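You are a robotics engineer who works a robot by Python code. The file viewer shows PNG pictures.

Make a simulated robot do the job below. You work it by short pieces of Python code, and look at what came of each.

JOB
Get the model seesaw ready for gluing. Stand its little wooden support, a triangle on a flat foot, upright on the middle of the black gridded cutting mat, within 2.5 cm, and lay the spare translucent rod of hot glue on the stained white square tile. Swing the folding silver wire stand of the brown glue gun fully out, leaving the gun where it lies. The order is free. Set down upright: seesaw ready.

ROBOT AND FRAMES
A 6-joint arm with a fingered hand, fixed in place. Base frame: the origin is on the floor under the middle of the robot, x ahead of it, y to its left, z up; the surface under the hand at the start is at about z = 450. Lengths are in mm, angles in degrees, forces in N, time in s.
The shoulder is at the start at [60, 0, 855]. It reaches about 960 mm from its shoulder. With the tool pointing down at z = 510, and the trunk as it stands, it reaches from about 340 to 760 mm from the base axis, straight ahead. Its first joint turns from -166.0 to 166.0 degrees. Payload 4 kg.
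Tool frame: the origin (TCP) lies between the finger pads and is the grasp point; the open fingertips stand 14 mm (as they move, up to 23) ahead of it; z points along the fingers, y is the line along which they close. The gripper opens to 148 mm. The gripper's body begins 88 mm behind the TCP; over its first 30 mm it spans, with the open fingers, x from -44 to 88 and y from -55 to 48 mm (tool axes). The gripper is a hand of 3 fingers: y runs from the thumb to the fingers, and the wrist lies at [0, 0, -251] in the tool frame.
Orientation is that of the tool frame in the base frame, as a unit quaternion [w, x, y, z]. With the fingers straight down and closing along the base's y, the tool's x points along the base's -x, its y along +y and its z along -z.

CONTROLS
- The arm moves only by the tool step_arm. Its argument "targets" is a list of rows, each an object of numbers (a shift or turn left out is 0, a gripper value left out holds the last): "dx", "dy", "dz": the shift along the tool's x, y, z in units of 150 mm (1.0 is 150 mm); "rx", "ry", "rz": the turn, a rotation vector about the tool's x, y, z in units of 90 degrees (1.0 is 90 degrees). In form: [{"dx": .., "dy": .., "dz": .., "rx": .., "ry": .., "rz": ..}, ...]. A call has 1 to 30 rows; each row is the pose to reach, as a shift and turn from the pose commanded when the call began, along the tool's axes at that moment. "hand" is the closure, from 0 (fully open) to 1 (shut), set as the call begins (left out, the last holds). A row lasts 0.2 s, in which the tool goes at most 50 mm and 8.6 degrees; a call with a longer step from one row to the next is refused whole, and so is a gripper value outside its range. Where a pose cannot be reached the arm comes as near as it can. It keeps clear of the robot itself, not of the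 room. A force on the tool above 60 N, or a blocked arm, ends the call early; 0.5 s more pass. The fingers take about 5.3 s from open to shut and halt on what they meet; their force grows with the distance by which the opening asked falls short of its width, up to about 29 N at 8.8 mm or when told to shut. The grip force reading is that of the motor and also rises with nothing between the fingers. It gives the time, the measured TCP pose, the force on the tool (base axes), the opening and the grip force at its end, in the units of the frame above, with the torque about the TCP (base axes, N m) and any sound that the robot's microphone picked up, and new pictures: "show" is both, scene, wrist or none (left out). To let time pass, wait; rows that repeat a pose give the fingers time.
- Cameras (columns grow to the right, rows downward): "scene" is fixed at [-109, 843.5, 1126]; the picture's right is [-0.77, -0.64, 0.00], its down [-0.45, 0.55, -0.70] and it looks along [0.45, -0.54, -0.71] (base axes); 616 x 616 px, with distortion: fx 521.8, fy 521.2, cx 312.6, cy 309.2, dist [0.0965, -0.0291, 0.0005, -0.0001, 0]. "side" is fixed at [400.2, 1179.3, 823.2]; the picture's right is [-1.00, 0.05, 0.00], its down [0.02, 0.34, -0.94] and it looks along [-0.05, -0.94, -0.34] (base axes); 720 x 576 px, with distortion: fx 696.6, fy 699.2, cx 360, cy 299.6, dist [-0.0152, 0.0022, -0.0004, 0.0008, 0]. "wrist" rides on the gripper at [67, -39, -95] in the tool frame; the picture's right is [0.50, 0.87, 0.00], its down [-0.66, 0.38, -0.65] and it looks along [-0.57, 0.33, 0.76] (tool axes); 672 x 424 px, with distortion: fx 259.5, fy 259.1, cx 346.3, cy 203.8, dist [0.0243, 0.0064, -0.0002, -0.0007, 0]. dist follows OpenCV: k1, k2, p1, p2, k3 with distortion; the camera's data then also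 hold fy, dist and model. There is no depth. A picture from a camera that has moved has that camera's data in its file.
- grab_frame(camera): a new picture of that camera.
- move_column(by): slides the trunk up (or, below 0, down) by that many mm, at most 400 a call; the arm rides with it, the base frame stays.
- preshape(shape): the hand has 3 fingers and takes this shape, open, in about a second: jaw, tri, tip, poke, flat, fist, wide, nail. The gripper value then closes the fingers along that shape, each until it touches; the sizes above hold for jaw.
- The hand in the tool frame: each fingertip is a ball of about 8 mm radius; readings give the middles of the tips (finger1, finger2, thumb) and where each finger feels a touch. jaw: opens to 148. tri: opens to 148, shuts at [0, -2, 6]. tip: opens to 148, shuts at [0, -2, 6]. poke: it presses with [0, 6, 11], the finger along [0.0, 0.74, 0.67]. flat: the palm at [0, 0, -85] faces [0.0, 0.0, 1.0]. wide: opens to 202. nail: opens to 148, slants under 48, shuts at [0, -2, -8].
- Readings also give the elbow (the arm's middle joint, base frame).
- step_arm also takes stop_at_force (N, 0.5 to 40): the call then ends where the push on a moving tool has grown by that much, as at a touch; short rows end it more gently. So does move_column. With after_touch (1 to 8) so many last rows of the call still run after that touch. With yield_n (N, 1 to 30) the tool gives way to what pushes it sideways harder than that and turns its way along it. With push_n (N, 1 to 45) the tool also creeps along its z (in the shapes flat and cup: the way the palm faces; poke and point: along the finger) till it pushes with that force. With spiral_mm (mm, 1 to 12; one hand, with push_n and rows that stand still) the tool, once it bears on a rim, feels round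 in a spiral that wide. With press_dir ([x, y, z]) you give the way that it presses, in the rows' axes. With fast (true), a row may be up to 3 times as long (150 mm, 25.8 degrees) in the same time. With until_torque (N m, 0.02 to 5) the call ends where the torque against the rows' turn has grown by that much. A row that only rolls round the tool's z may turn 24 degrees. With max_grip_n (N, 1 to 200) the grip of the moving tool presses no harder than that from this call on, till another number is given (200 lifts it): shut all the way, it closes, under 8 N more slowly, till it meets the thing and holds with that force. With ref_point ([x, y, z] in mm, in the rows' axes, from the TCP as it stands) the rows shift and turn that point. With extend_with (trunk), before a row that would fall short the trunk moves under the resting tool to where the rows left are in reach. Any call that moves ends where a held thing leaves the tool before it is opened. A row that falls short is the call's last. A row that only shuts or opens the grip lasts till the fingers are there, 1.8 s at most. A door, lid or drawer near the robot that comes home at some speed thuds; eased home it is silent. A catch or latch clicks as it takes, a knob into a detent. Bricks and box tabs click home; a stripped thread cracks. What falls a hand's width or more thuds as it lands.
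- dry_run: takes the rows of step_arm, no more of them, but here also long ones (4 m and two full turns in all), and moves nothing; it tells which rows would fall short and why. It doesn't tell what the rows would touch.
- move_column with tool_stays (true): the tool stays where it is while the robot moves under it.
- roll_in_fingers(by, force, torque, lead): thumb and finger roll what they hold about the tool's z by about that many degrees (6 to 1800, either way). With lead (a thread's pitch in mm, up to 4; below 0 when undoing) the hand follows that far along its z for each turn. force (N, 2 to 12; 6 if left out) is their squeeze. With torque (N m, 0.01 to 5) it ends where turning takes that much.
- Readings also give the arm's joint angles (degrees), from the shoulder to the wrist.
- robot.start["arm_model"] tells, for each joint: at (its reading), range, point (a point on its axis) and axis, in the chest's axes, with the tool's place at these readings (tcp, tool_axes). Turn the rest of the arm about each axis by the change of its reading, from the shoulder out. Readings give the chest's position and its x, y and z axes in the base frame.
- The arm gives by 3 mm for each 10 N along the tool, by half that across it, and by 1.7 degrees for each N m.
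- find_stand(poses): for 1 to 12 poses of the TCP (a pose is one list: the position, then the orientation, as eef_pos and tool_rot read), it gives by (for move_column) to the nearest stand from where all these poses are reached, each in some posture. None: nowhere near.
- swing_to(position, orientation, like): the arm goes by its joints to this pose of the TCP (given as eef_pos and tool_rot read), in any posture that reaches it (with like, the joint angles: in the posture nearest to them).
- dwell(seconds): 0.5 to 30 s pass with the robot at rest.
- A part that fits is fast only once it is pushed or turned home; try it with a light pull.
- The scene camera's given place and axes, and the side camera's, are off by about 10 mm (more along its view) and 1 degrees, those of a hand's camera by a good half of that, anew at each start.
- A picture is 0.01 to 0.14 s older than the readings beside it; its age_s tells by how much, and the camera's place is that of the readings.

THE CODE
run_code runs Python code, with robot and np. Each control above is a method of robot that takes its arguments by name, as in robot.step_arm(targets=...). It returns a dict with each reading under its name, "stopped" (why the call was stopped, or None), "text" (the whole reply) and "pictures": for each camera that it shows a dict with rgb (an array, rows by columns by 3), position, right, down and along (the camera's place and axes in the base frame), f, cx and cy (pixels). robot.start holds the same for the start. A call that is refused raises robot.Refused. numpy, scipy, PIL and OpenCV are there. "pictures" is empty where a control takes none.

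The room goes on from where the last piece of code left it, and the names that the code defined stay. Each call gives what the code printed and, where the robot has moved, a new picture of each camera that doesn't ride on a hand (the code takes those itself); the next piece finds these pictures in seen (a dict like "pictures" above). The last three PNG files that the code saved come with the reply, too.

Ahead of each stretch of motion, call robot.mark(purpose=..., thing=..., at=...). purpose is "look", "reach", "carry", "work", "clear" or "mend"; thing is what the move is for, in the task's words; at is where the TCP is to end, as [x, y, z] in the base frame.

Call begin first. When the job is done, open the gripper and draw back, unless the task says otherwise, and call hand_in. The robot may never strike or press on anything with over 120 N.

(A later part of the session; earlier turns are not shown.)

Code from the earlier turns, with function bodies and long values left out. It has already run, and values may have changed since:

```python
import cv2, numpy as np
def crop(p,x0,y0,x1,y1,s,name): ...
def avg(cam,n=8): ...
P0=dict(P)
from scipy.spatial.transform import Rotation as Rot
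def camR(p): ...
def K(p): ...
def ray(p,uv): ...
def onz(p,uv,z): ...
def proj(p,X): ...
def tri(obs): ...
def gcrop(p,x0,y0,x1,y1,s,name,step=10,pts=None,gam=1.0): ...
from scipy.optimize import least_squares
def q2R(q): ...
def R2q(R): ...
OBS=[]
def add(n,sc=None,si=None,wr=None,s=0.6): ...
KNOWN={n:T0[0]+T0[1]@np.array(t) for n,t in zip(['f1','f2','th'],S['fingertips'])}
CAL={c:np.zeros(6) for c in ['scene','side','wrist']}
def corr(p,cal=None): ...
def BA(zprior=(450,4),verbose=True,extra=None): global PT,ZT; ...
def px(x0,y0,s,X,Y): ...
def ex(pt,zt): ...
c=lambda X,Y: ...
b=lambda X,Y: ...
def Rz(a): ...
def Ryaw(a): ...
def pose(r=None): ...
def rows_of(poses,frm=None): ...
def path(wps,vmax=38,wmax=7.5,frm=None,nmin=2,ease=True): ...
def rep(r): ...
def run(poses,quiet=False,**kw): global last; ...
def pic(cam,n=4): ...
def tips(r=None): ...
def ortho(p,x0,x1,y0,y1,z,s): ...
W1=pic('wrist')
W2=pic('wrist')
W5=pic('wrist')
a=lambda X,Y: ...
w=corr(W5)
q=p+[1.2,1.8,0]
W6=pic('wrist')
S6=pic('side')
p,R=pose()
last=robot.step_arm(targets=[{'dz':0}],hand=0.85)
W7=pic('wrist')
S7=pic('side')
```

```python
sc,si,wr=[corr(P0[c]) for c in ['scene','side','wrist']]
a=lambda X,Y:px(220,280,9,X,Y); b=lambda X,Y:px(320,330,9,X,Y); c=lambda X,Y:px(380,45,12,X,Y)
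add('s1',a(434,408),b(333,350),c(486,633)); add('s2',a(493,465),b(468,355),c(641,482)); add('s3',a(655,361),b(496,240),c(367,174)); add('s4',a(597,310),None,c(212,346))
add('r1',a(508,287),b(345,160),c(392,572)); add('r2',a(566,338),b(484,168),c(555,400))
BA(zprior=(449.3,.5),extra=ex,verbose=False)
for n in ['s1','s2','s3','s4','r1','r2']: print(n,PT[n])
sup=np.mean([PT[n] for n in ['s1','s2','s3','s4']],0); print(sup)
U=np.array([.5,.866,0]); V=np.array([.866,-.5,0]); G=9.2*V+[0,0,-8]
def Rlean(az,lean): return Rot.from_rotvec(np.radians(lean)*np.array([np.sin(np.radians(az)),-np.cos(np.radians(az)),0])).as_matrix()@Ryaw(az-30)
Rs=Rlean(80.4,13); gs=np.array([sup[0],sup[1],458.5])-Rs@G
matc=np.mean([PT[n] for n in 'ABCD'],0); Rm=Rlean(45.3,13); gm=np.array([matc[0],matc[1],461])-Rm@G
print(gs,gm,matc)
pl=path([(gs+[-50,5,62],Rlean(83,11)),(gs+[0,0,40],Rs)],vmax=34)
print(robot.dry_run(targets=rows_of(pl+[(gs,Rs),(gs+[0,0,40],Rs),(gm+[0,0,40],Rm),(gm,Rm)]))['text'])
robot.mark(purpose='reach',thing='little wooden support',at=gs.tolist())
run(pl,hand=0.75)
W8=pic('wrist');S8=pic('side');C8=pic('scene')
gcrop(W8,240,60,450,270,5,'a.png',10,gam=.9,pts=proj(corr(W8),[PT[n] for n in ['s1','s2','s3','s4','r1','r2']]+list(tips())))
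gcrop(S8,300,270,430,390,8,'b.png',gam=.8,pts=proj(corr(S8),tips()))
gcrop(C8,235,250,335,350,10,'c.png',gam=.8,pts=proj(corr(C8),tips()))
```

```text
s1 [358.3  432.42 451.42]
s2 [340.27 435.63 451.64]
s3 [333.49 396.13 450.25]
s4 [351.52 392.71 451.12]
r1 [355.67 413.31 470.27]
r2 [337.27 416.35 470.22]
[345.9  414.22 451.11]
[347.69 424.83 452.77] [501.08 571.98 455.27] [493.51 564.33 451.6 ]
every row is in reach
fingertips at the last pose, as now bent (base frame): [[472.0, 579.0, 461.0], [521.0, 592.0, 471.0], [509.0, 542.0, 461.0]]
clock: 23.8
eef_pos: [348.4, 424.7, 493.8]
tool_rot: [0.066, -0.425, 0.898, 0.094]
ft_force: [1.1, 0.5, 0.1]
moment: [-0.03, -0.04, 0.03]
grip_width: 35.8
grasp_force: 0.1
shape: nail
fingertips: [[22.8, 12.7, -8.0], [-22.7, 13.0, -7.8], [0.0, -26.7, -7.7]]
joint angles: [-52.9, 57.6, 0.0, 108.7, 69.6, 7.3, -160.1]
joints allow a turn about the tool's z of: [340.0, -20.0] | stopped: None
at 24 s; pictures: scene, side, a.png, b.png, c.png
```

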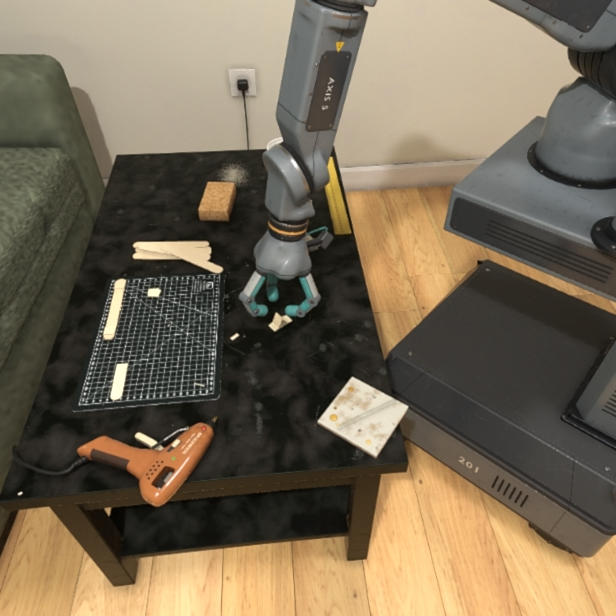

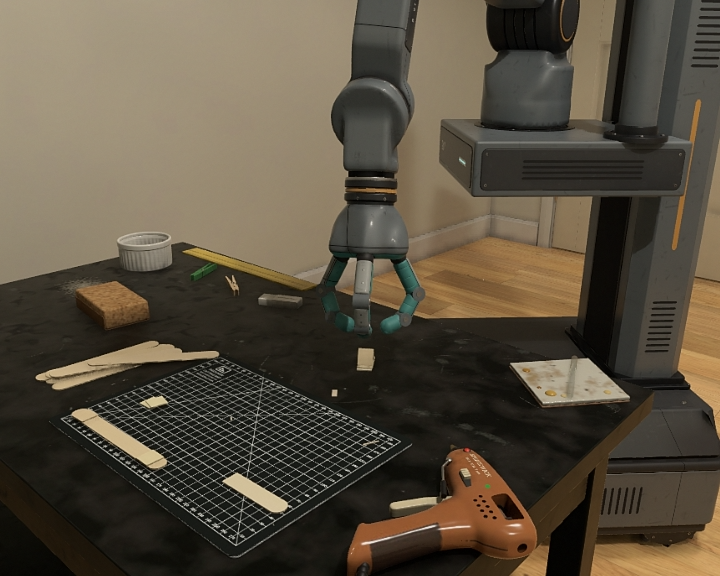

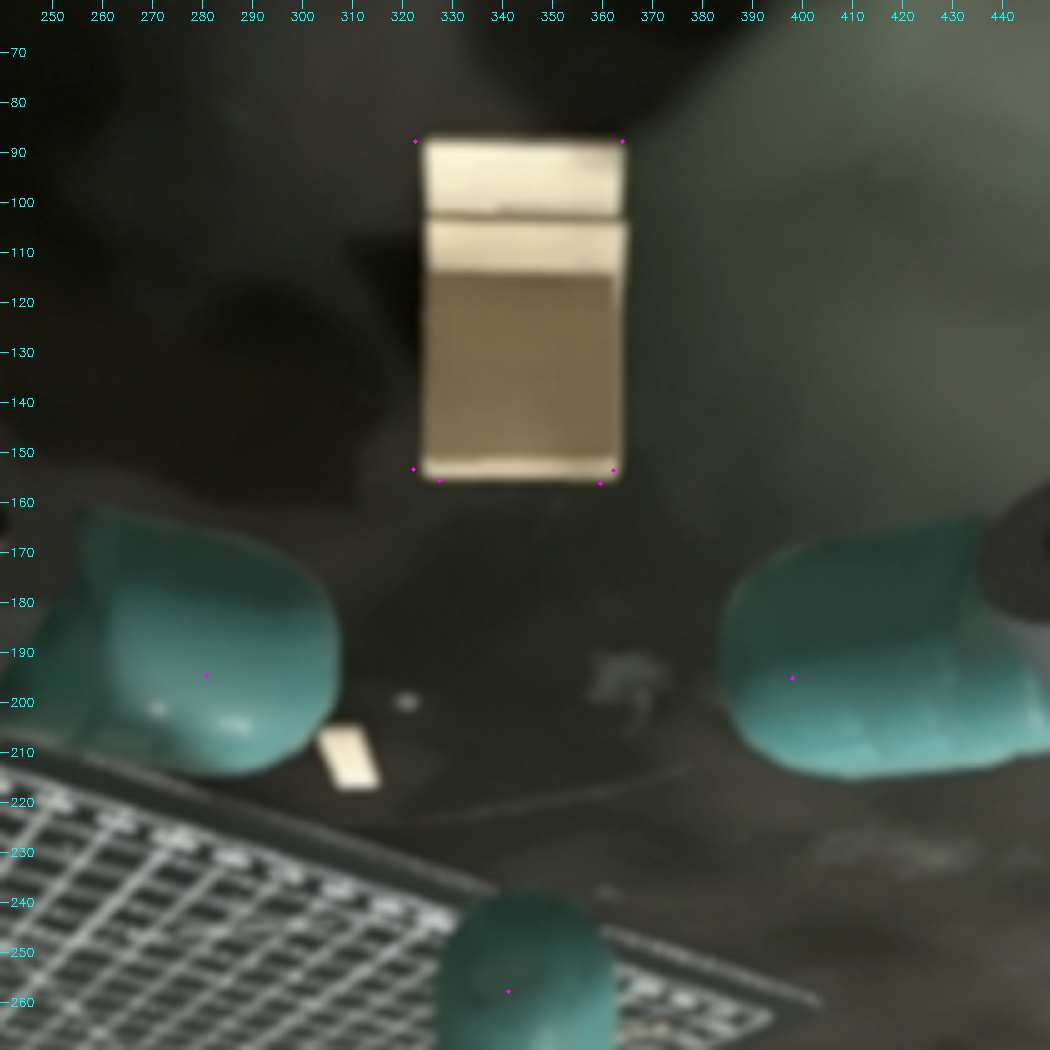

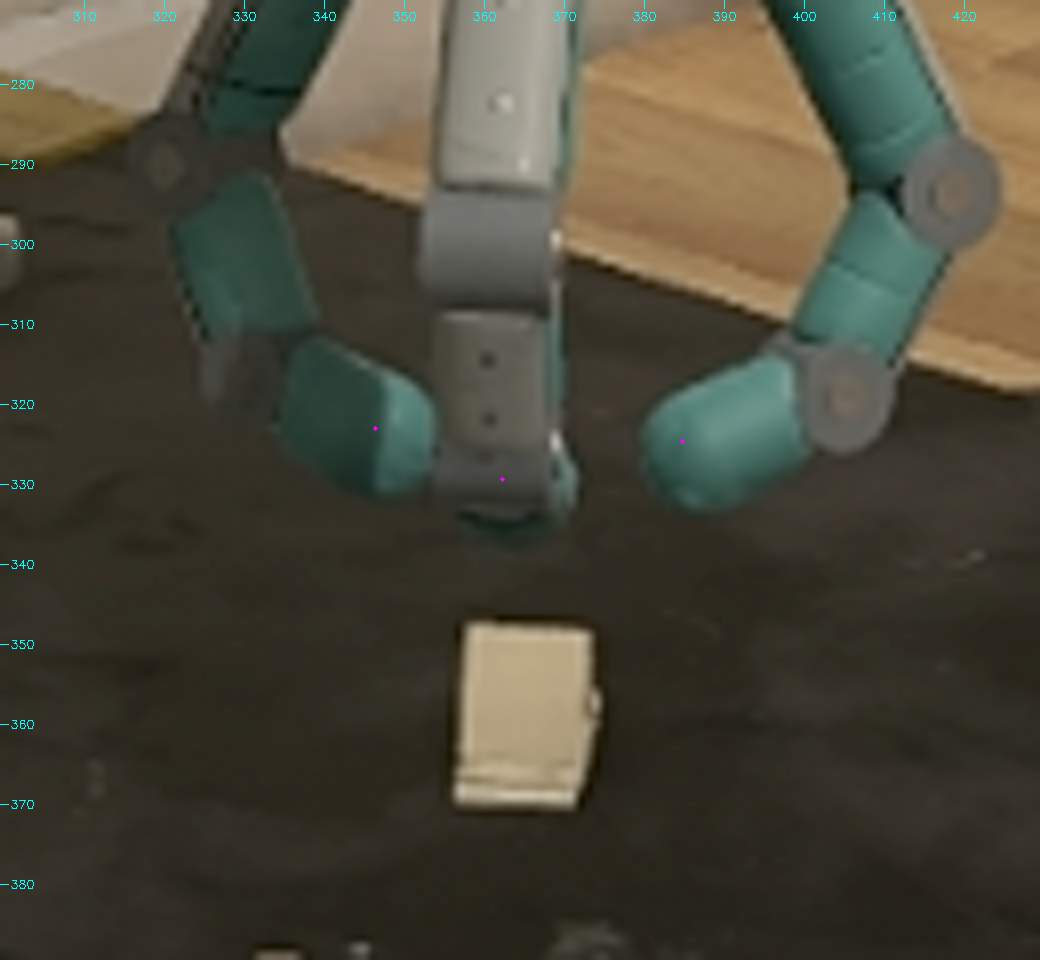

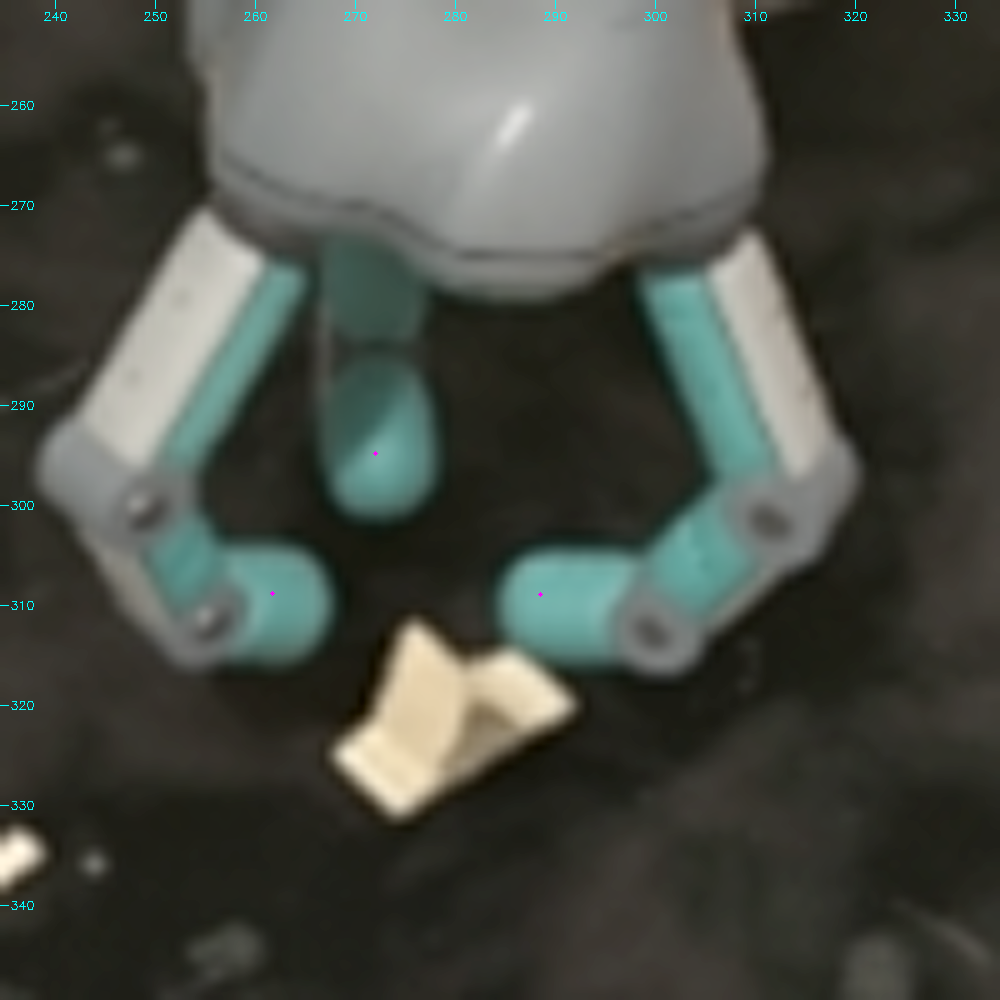

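```python
AM=robot.start['arm_model']
def FK(q):
    p=np.array(AM['tcp'],float); R=np.array(AM['tool_axes'],float).T
    for i in range(6,-1,-1):
        ax=np.array(AM['axis'][i],float)
        if np.linalg.norm(ax)<.5: continue
        Q=Rot.from_rotvec(ax/np.linalg.norm(ax)*np.radians(q[i]-AM['at'][i])).as_matrix(); o=np.array(AM['point'][i])
        p=o+Q@(p-o); R=Q@R
    C=np.array(last['chest axes']).T
    return np.array(last['chest position'])+C@p,C@R
def IK(p,R,q0):
    q0=np.array(q0,float)
    def f(q):
        a,A=FK(q); return np.r_[a-p,np.degrees(Rot.from_matrix(A.T@R).as_rotvec())*4,(q-q0)*.003]
    s=least_squares(f,q0); return s.x,np.linalg.norm(s.fun[:6])
def jpath(poses,q=None,show=True):
    q=np.array(last['joint angles']) if q is None else q
    for p,R in poses:
        q,e=IK(p,R,q)
        if show: print(np.round(p),np.round(q),round(e,1))
    return q
print(FK(last['joint angles'])[0],last['eef_pos'])
p,R=pose()
for n,t,uv in [('w_f1',[22.7,13.1,-7.9],(408,192)),('w_f2',[-22.7,13.1,-7.9],(344.5,255)),('w_th',[0,-26.2,-7.9],(283,191))]:
    KNOWN[n]=p+R@t; OBS.append((n,W8,np.array(uv,float),2.))
a=lambda X,Y:np.array(px(240,60,5,X,Y))
for n,uv in [('s4',a(424,141)),('s3',a(624,143)),('r1',a(422,472)),('r2',a(620,474)),('dot',a(406,702)),('chip',a(349,757)),('C',a(772,1016))]: OBS.append((n,W8,uv,1.))
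BA(zprior=(449.3,.5),extra=ex,verbose=False); print(CAL)
for n in ['s1','s2','s3','s4','r1','r2']: print(n,PT[n])
w=corr(W8); sup=np.mean([PT[n] for n in ['s1','s2','s3','s4','r1','r2']],0)
A=Rz(80.4)
for v,z in [(87.5,451),(103.5,452.6),(114,452.6),(151,470),(155,471)]: print(v,A.T@(onz(w,(344,v),z)-sup))
print(proj(w,tips()))
gs=np.array([sup[0],sup[1],458.8])-Rs@G
matc=np.mean([PT[n] for n in 'ABCD'],0); gm=np.array([matc[0],matc[1],461])-Rm@G
jpath(path([(gs,Rs)],vmax=14)+path([(gs+[0,0,25],Rs),(gm+[-20,-20,35],Rm),(gm,Rm)],frm=(gs,Rs),vmax=25))
```

```text
[348.06 423.8  495.33] [348.4, 424.7, 493.8]
{'scene': array([-10.12,   4.44,  -4.11,   0.11,   0.73,   0.12]), 'side': array([ 3.7 ,  8.19, 13.49,  0.21, -0.22,  0.33]), 'wrist': array([ 1.  , -3.61,  6.73,  0.23, -0.24,  0.13])}
s1 [358.75 433.21 451.69]
s2 [340.72 436.43 451.91]
s3 [334.1  397.07 450.62]
s4 [351.82 393.58 451.54]
r1 [356.   414.31 470.79]
r2 [337.68 417.37 470.85]
87.5 [-20.37  -0.03  -6.9 ]
103.5 [-13.55  -0.03  -5.3 ]
114 [-7.97 -0.03 -5.3 ]
151 [-0.34  0.03 12.1 ]
155 [ 1.23  0.03 13.1 ]
[[400.66 192.3 ]
 [343.09 255.78]
 [282.84 191.95]]
[348. 425. 489.] [ -53.   59.    0.  108.   74.    7. -165.] 0.0
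[348. 425. 479.] [ -53.   60.   -0.  108.   80.    7. -170.] 0.0
[348. 425. 468.] [ -53.   61.   -0.  107.   87.    7. -177.] 0.0
[348. 426. 458.] [ -53.   63.   -0.  106.   92.    7. -182.] 0.0
[348. 426. 453.] [ -53.   64.   -0.  106.   95.    7. -185.] 0.0
[348. 426. 466.] [ -53.   62.   -0.  106.   86.    7. -176.] 0.0
[349. 426. 479.] [ -53.   60.   -0.  107.   78.    7. -167.] 0.0
[356. 433. 482.] [ -53.   60.   -0.  106.   64.    6. -148.] 0.0
[370. 447. 485.] [ -54.   61.   -0.  102.   35.    7. -114.] 0.0
[390. 465. 487.] [-54.  62.  -0.  96.  14.  11. -91.] 0.0
[412. 487. 488.] [-53.  64.  -0.  89.   3.  17. -78.] 0.0
[436. 509. 489.] [-53.  67.  -0.  80.  -4.  23. -71.] 0.0
[458. 530. 490.] [-53.  70.  -0.  71.  -8.  30. -66.] 0.0
[476. 547. 490.] [-53.  73.  -0.  62. -12.  36. -61.] 0.0
[488. 560. 485.] [-53.  77.  -0.  55. -14.  41. -61.] 0.0
[497. 568. 466.] [-53.  82.  -0.  47. -15.  45. -62.] 0.0
[501. 573. 455.] [-53.  85.  -0.  42. -15.  47. -63.] 0.0
at 24 s; pictures: none, as the robot has not moved
```

```python
for ln in (8,9):
    Rs=Rlean(80.4,ln); Rm=Rlean(45.3,ln)
    gs=np.array([sup[0],sup[1],459.])-Rs@G; gm=np.array([matc[0],matc[1],461])-Rm@G
    pl=path([(gs+[0,0,20],Rs),(gs,Rs)],vmax=12)+path([(gs+[0,0,25],Rs),(gm+[-20,-20,35],Rm),(gm,Rm)],frm=(gs,Rs),vmax=35)
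    print(ln); jpath(pl); print(robot.dry_run(targets=rows_of(pl))['text'])
```

```text
8
[348. 425. 489.] [ -53.   59.    0.  107.   56.    7. -146.] 0.0
[348. 425. 479.] [ -54.   60.    0.  105.   31.    9. -122.] 0.0
[348. 425. 467.] [ -54.   62.    0.  103.   21.   10. -112.] 0.0
[348. 425. 458.] [ -54.   63.    0.  102.   23.   10. -114.] 0.0
[348. 425. 452.] [ -54.   64.    0.  102.   24.    9. -114.] 0.0
[348. 425. 471.] [ -54.   62.    0.  103.   20.   10. -111.] 0.0
[351. 428. 480.] [ -54.   60.    0.  103.   15.   11. -103.] 0.0
[368. 445. 484.] [-54.  61.   0.  98.   6.  15. -90.] 0.0
[396. 471. 487.] [-54.  64.   0.  89.  -1.  22. -80.] 0.0
[428. 502. 488.] [-53.  68.   0.  77.  -7.  32. -73.] 0.0
[459. 531. 489.] [-53.  73.   0.  63. -11.  42. -69.] 0.0
[482. 553. 489.] [-53.  78.   0.  49. -15.  52. -65.] 0.0
[495. 566. 470.] [-53.  86.  -0.  36. -17.  59. -68.] 0.0
[501. 572. 454.] [-53.  92.  -0.  23. -19.  67. -70.] 0.0
every row is in reach
fingertips at the last pose, as now bent (base frame): [[475.0, 578.0, 460.0], [519.0, 589.0, 466.0], [508.0, 546.0, 460.0]]
9
[348. 425. 489.] [ -53.   59.    0.  107.   59.    7. -149.] 0.0
[348. 425. 479.] [ -54.   60.    0.  105.   38.    8. -129.] 0.0
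[348. 426. 467.] [ -54.   62.    0.  103.   29.    9. -120.] 0.0
[348. 426. 458.] [ -54.   63.    0.  103.   32.    8. -122.] 0.0
[348. 426. 453.] [ -54.   64.    0.  102.   34.    8. -124.] 0.0
[348. 426. 471.] [ -54.   61.    0.  104.   28.    9. -119.] 0.0
[351. 428. 480.] [ -54.   60.    0.  104.   22.   10. -109.] 0.0
[368. 445. 484.] [-54.  61.   0.  99.   9.  13. -92.] 0.0
[396. 471. 487.] [-54.  63.   0.  90.   0.  20. -80.] 0.0
[429. 502. 488.] [-53.  67.   0.  78.  -6.  29. -73.] 0.0
[459. 531. 489.] [-53.  72.   0.  65. -11.  40. -68.] 0.0
[482. 553. 489.] [-53.  77.   0.  51. -15.  49. -64.] 0.0
[495. 566. 470.] [-53.  84.  -0.  39. -16.  56. -66.] 0.0
[501. 572. 455.] [-53.  90.  -0.  29. -18.  61. -68.] 0.0
every row is in reach
fingertips at the last pose, as now bent (base frame): [[475.0, 578.0, 460.0], [519.0, 589.0, 466.0], [508.0, 546.0, 460.0]]
at 24 s; pictures: scene, side
```

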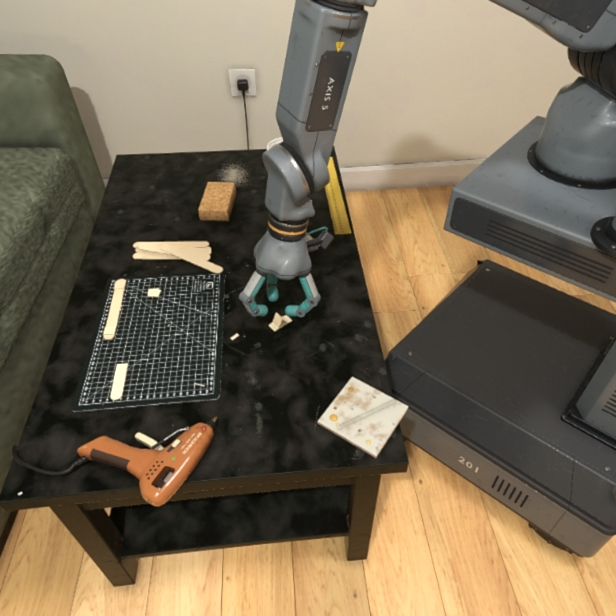

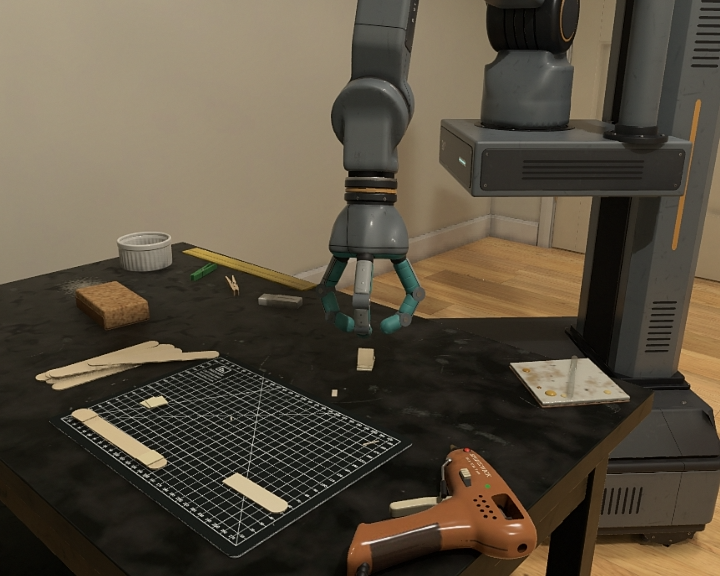

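```python
robot.mark(purpose='reach',thing='little wooden support',at=gs.tolist())
run(path([(gs+[0,0,20],Rs),(gs,Rs)],vmax=7),stop_at_force=5)
print(tips(),gs)
W9=pic('wrist');S9=pic('side');C9=pic('scene')
gcrop(W9,240,100,450,300,5,'a.png',10,gam=.9,pts=proj(corr(W9),[PT[n] for n in ['s1','s2','s3','s4','r1','r2']]+list(tips())))
gcrop(S9,300,290,430,390,8,'b.png',gam=.8,pts=proj(corr(S9),tips()))
gcrop(C9,235,260,335,360,10,'c.png',gam=.8,pts=proj(corr(C9),tips()))
```

```text
clock: 26.3
eef_pos: [349.4, 426.1, 453.0]
tool_rot: [0.046, -0.423, 0.903, 0.064]
ft_force: [-1.1, -0.4, 1.1]
moment: [-0.03, 0.0, 0.02]
grip_width: 35.9
grasp_force: 0.2
shape: nail
fingertips: [[22.8, 12.7, -8.0], [-22.7, 13.0, -7.8], [0.0, -26.7, -7.7]]
touch: [[20.8, 7.6, 0.1], -, [5.0, -27.0, -0.7]]
joint angles: [-53.9, 63.6, 0.0, 102.8, 34.9, 7.7, -124.5]
joints allow a turn about the tool's z of: [300.0, -50.0] | stopped: None
[[324.85 415.64 458.75]
 [353.66 450.34 464.81]
 [369.72 407.98 458.56]] [348.24 425.52 452.54]
at 26 s; pictures: scene, side, a.png, b.png, c.png
```

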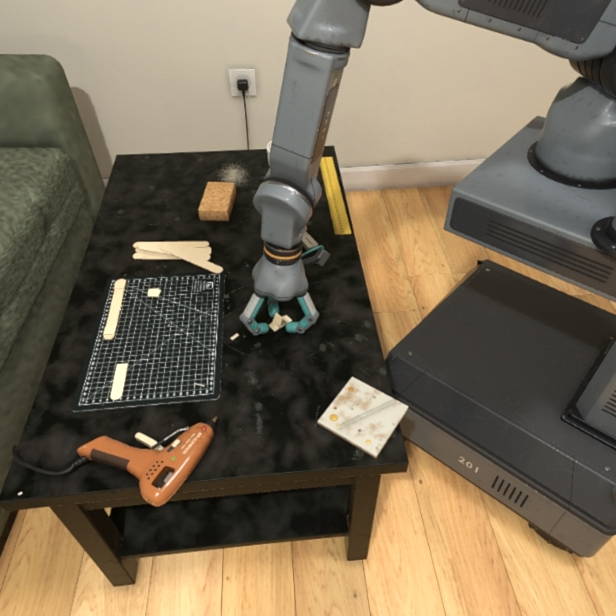

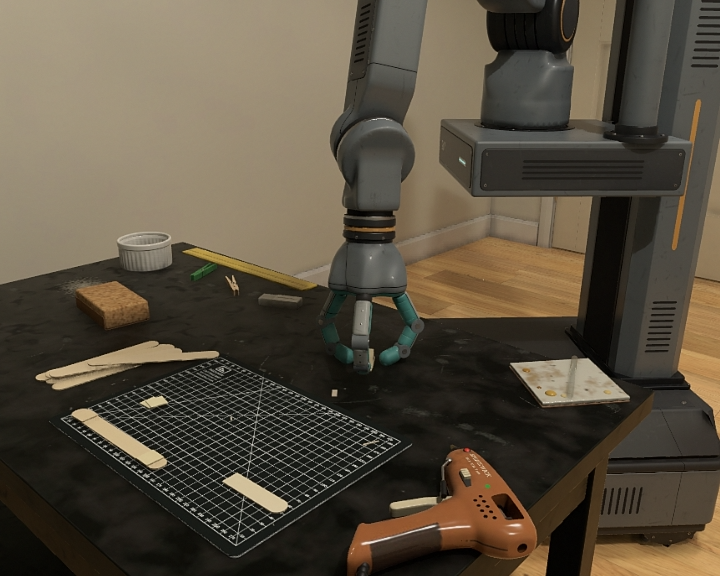

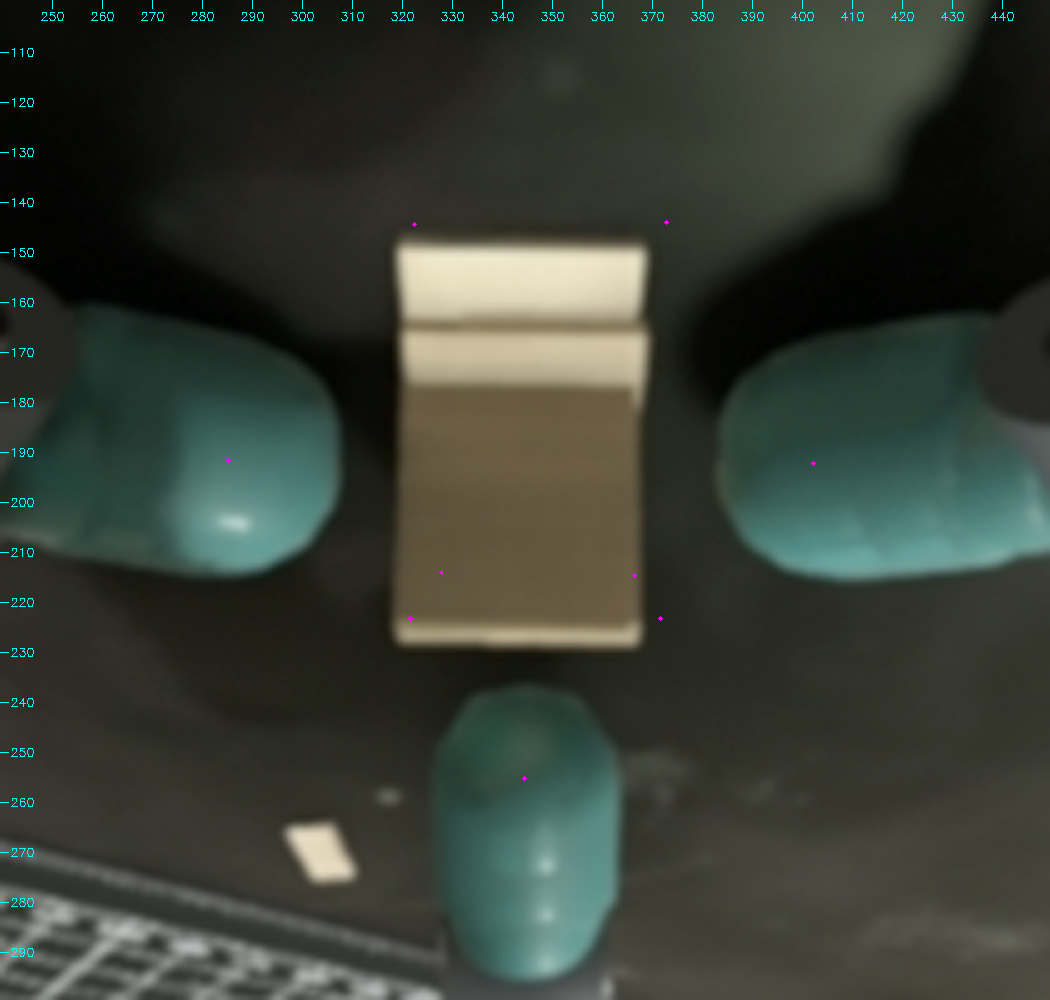

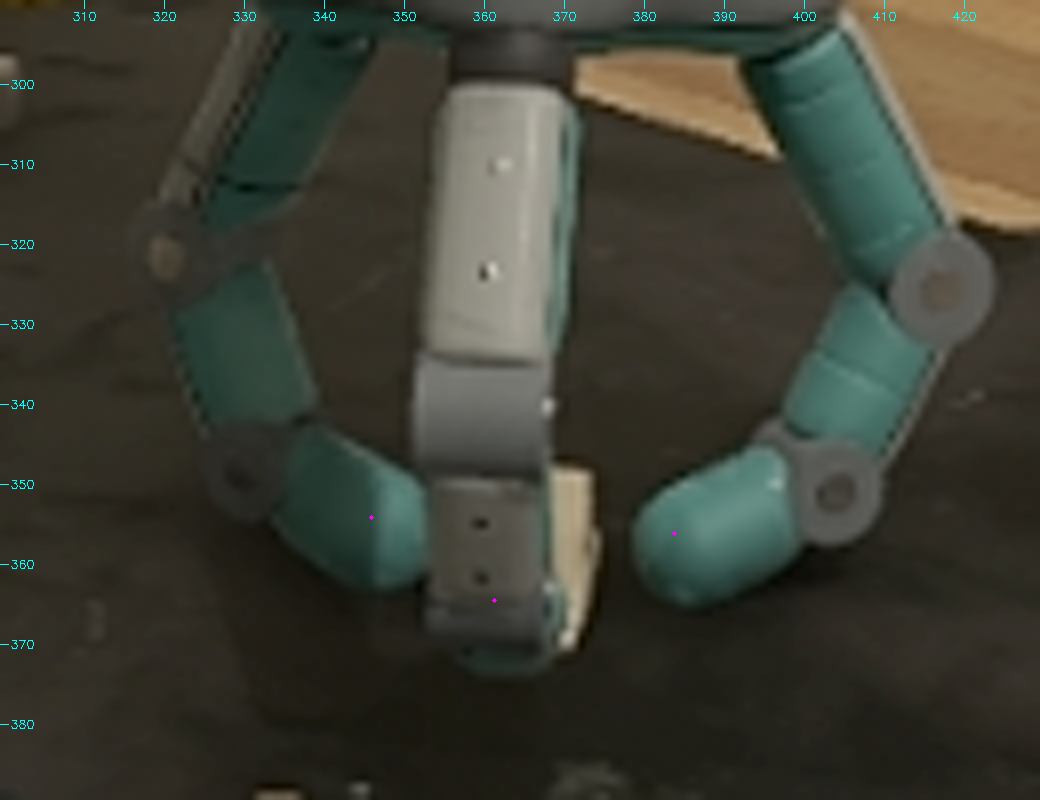

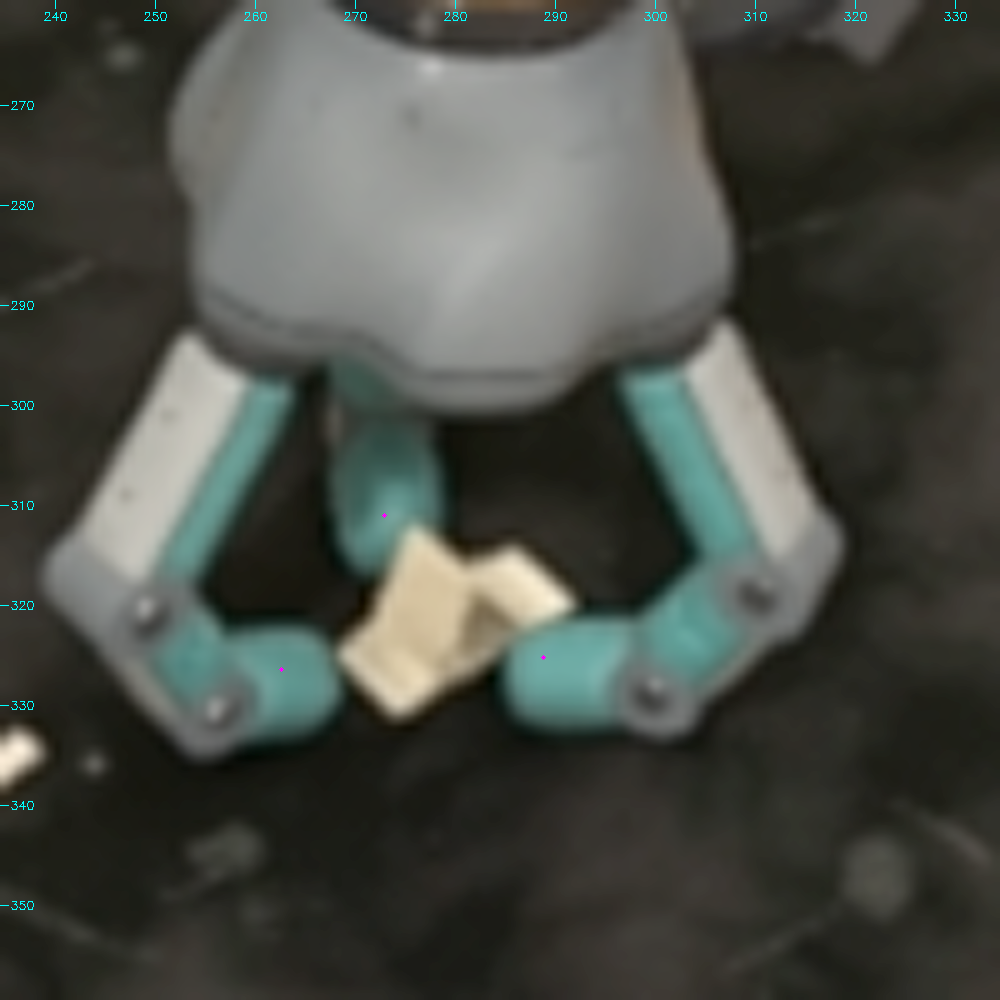

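```python
p,R=pose(); q=p+[0.4,0.9,1.3]
run([(q,R)]*4,hand=1.0,max_grip_n=5)
W10=pic('wrist');S10=pic('side');C10=pic('scene')
gcrop(W10,240,100,450,300,5,'a.png',10,gam=.9)
gcrop(S10,300,290,430,390,8,'b.png',gam=.8)
gcrop(C10,235,260,335,360,10,'c.png',gam=.8)
```

```text
clock: 27.6
eef_pos: [347.5, 426.2, 453.7]
tool_rot: [0.046, -0.423, 0.903, 0.064]
ft_force: [-0.2, 0.1, 0.3]
mean force: [-0.13, -0.07, 0.03]
moment: [0.0, -0.01, 0.0]
grip_width: 15.7
grasp_force: 0.6
shape: nail
fingertips: [[14.9, 9.0, -8.1], [-8.3, 5.4, -7.8], [0.0, -18.4, -7.9]]
joint angles: [-53.9, 63.5, 0.0, 102.8, 34.1, 7.8, -123.8]
joints allow a turn about the tool's z of: [300.0, -50.0] | stopped: None
at 28 s; pictures: scene, side, a.png, b.png, c.png
```

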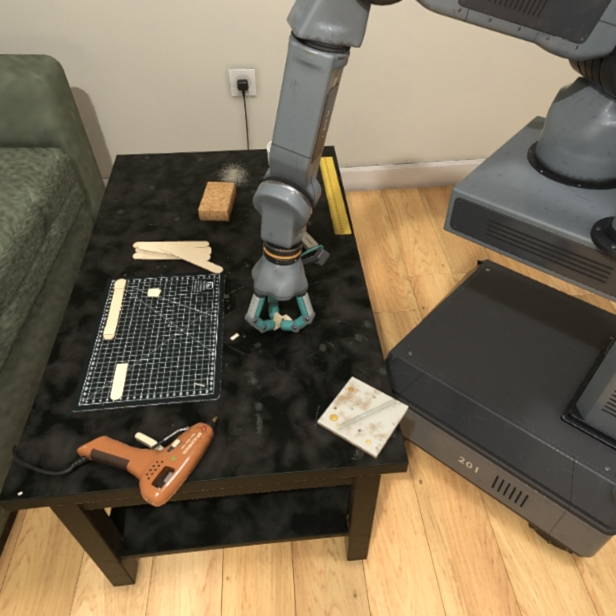

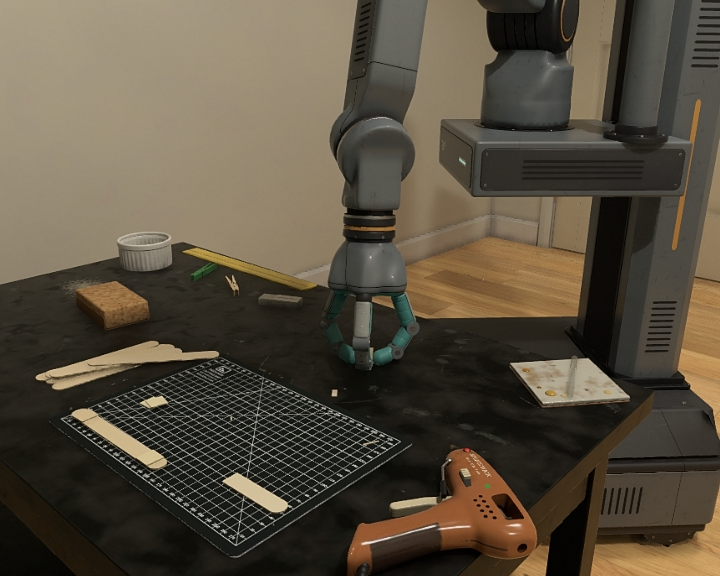

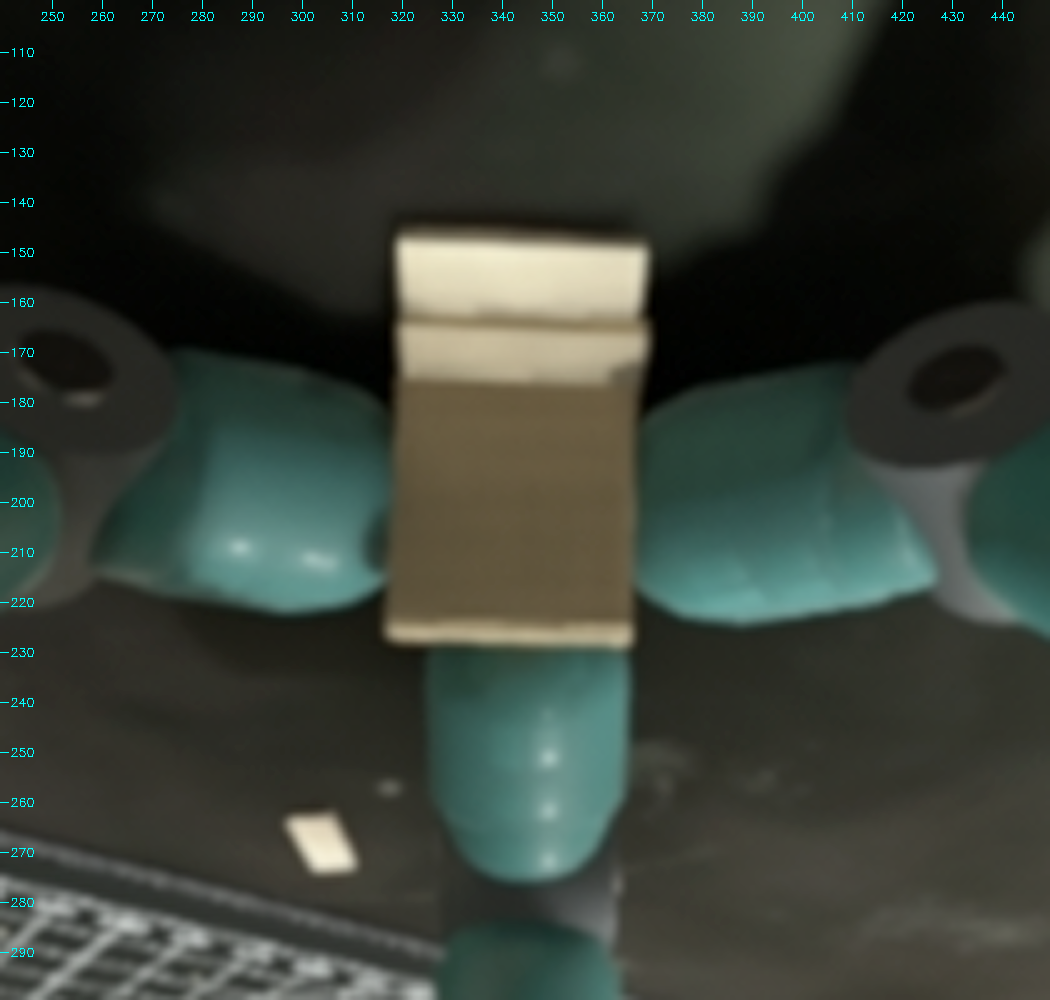

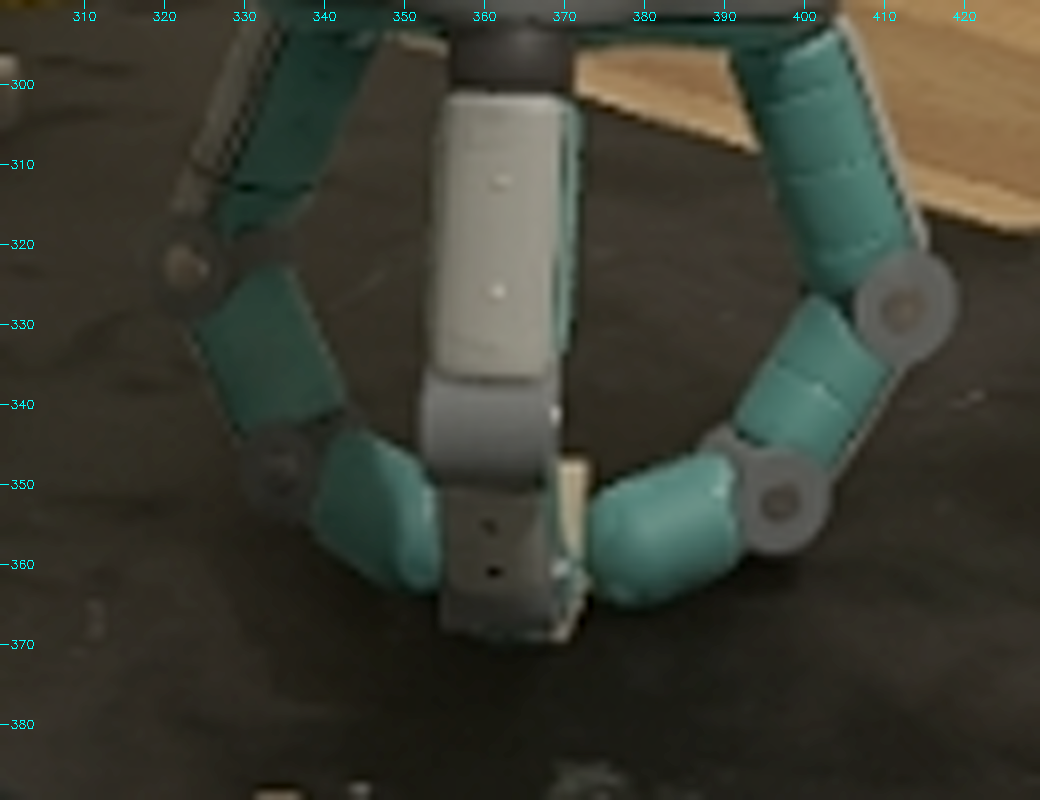

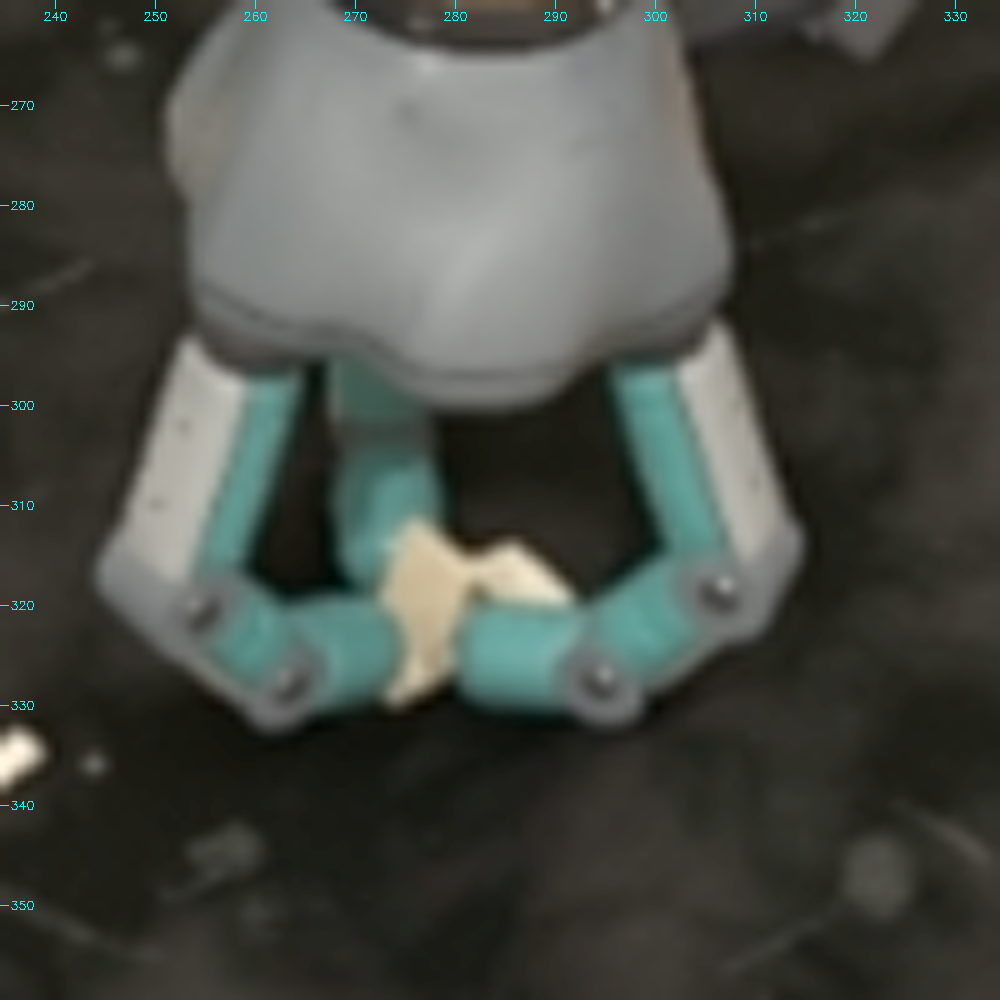

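```python
r=robot.grab_frame(camera='wrist'); print(r['text'])
if 'grasp_force' not in r:
    last=robot.dwell(seconds=0.5); rep(last)
W10=pic('wrist');S10=pic('side')
gcrop(W10,240,100,450,300,5,'a.png',10,gam=.9)
gcrop(S10,300,290,430,390,8,'b.png',gam=.8)
```

```text
taken
clock: 28.1
eef_pos: [347.5, 426.2, 453.7]
tool_rot: [0.046, -0.423, 0.903, 0.064]
ft_force: [0.6, 0.8, -0.3]
mean force: [0.07, 0.07, 0.07]
moment: [-0.02, 0.02, 0.03]
grip_width: 13.8
grasp_force: 5.3
shape: nail
fingertips: [[13.6, 9.5, -7.9], [-5.5, 2.5, -10.2], [-0.1, -18.6, -7.5]]
touch: [[11.4, 2.8, -0.9], [2.8, 3.6, -2.7], [4.1, -12.8, -2.4]]
joint angles: [-53.9, 63.5, 0.0, 102.8, 34.1, 7.8, -123.8] | stopped: None
at 28 s; pictures: scene, side, a.png, b.png
```

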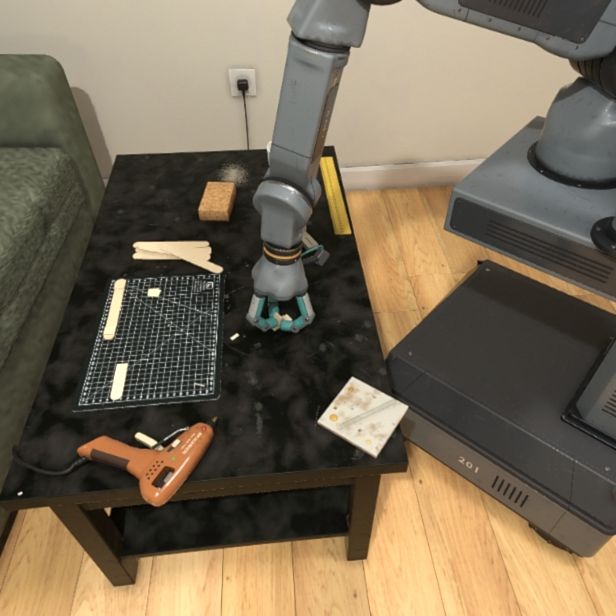

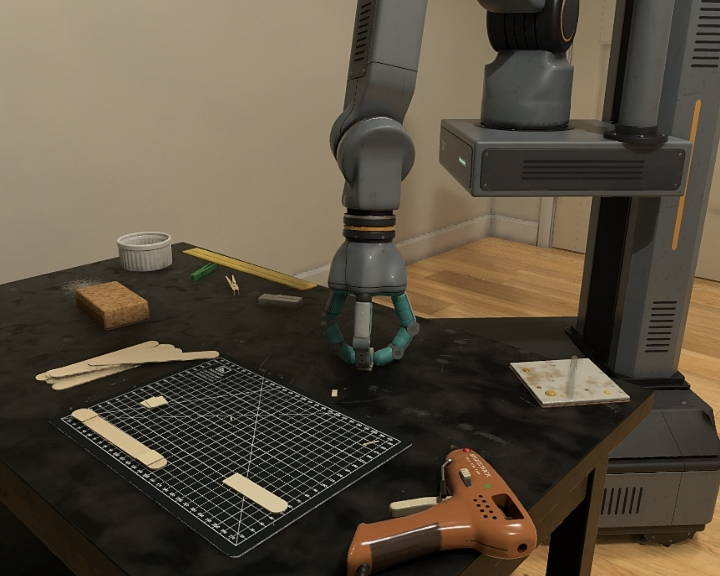

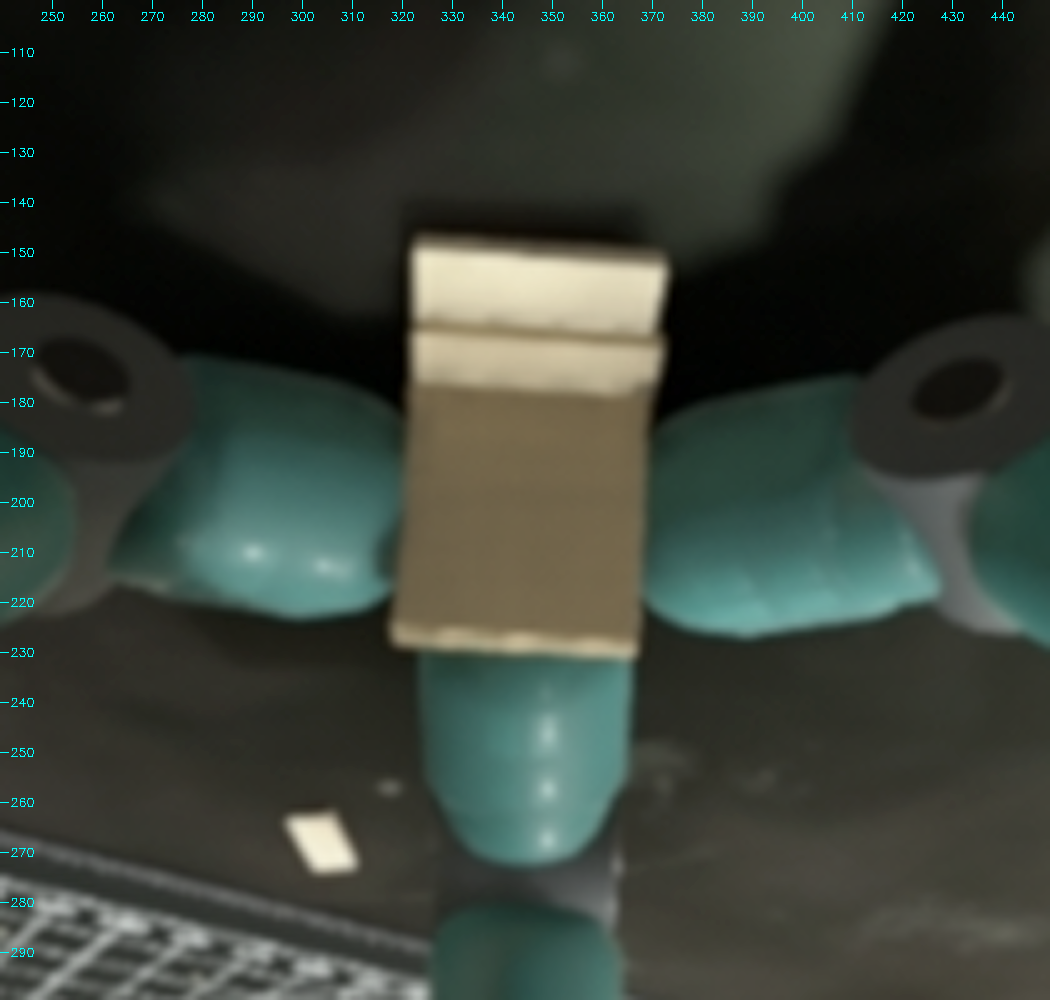

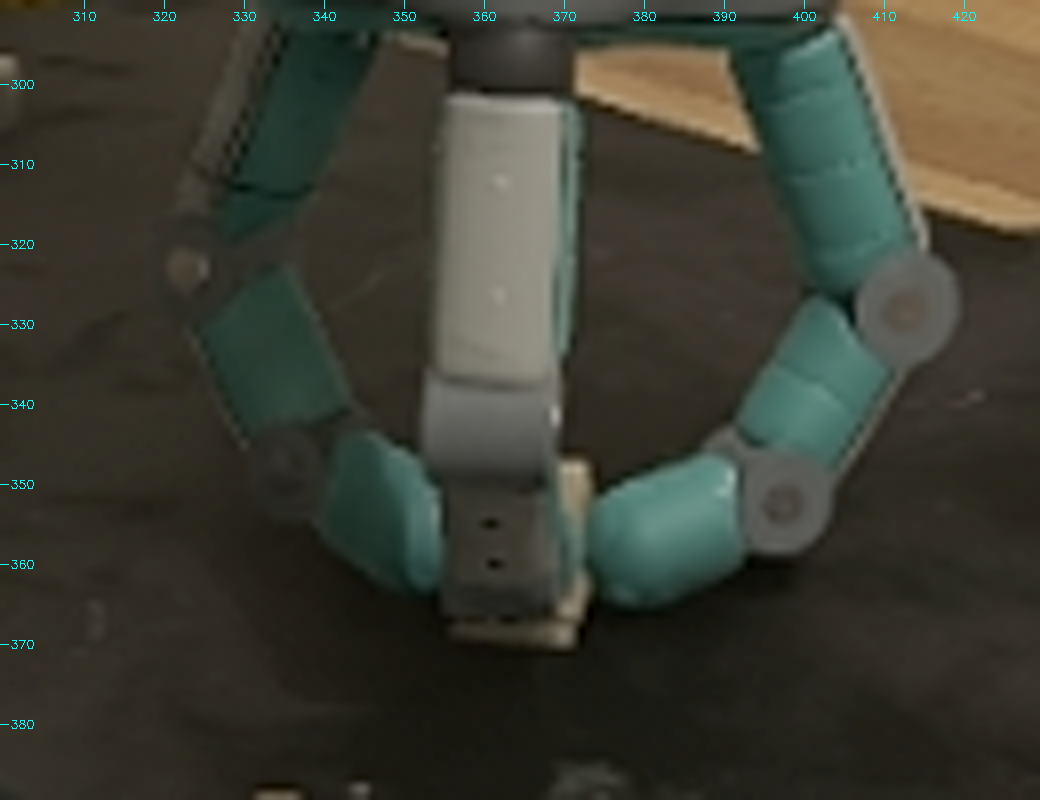

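```python
robot.mark(purpose='carry',thing='little wooden support',at=gm.tolist())
p,R=pose()
run(path([(p+[2,2,24],Rs),(gm+[-22,-22,32],Rlean(48,9)),(gm+[0,0,9],Rm)],vmax=22,wmax=6))
W11=pic('wrist');S11=pic('side');C11=pic('scene')
gcrop(W11,0,0,672,424,2,'a.png',50,gam=.9,pts=proj(corr(W11),[matc]+[PT[n] for n in 'ABCDX']))
gcrop(S11,160,340,310,470,7,'b.png',gam=.8,pts=proj(corr(S11),[matc]))
gcrop(W11,240,100,450,300,5,'c.png',10,gam=.9)
```

```text
clock: 31.5
eef_pos: [502.1, 573.4, 463.1]
tool_rot: [0.062, -0.132, 0.988, 0.045]
ft_force: [-0.1, 0.1, 0.7]
moment: [-0.05, -0.03, -0.01]
grip_width: 12.4
grasp_force: 4.7
shape: nail
fingertips: [[13.9, 9.0, -7.1], [-3.0, 4.4, -10.6], [-0.1, -18.6, -7.5]]
touch: [[12.1, 2.3, -0.7], [2.9, 1.9, -5.7], [3.8, -13.6, -1.4]]
joint angles: [-52.8, 88.6, 0.0, 29.5, -18.4, 62.2, -68.4]
joints allow a turn about the tool's z of: [240.0, -100.0] | stopped: None
at 31 s; pictures: scene, side, a.png, b.png, c.png
```

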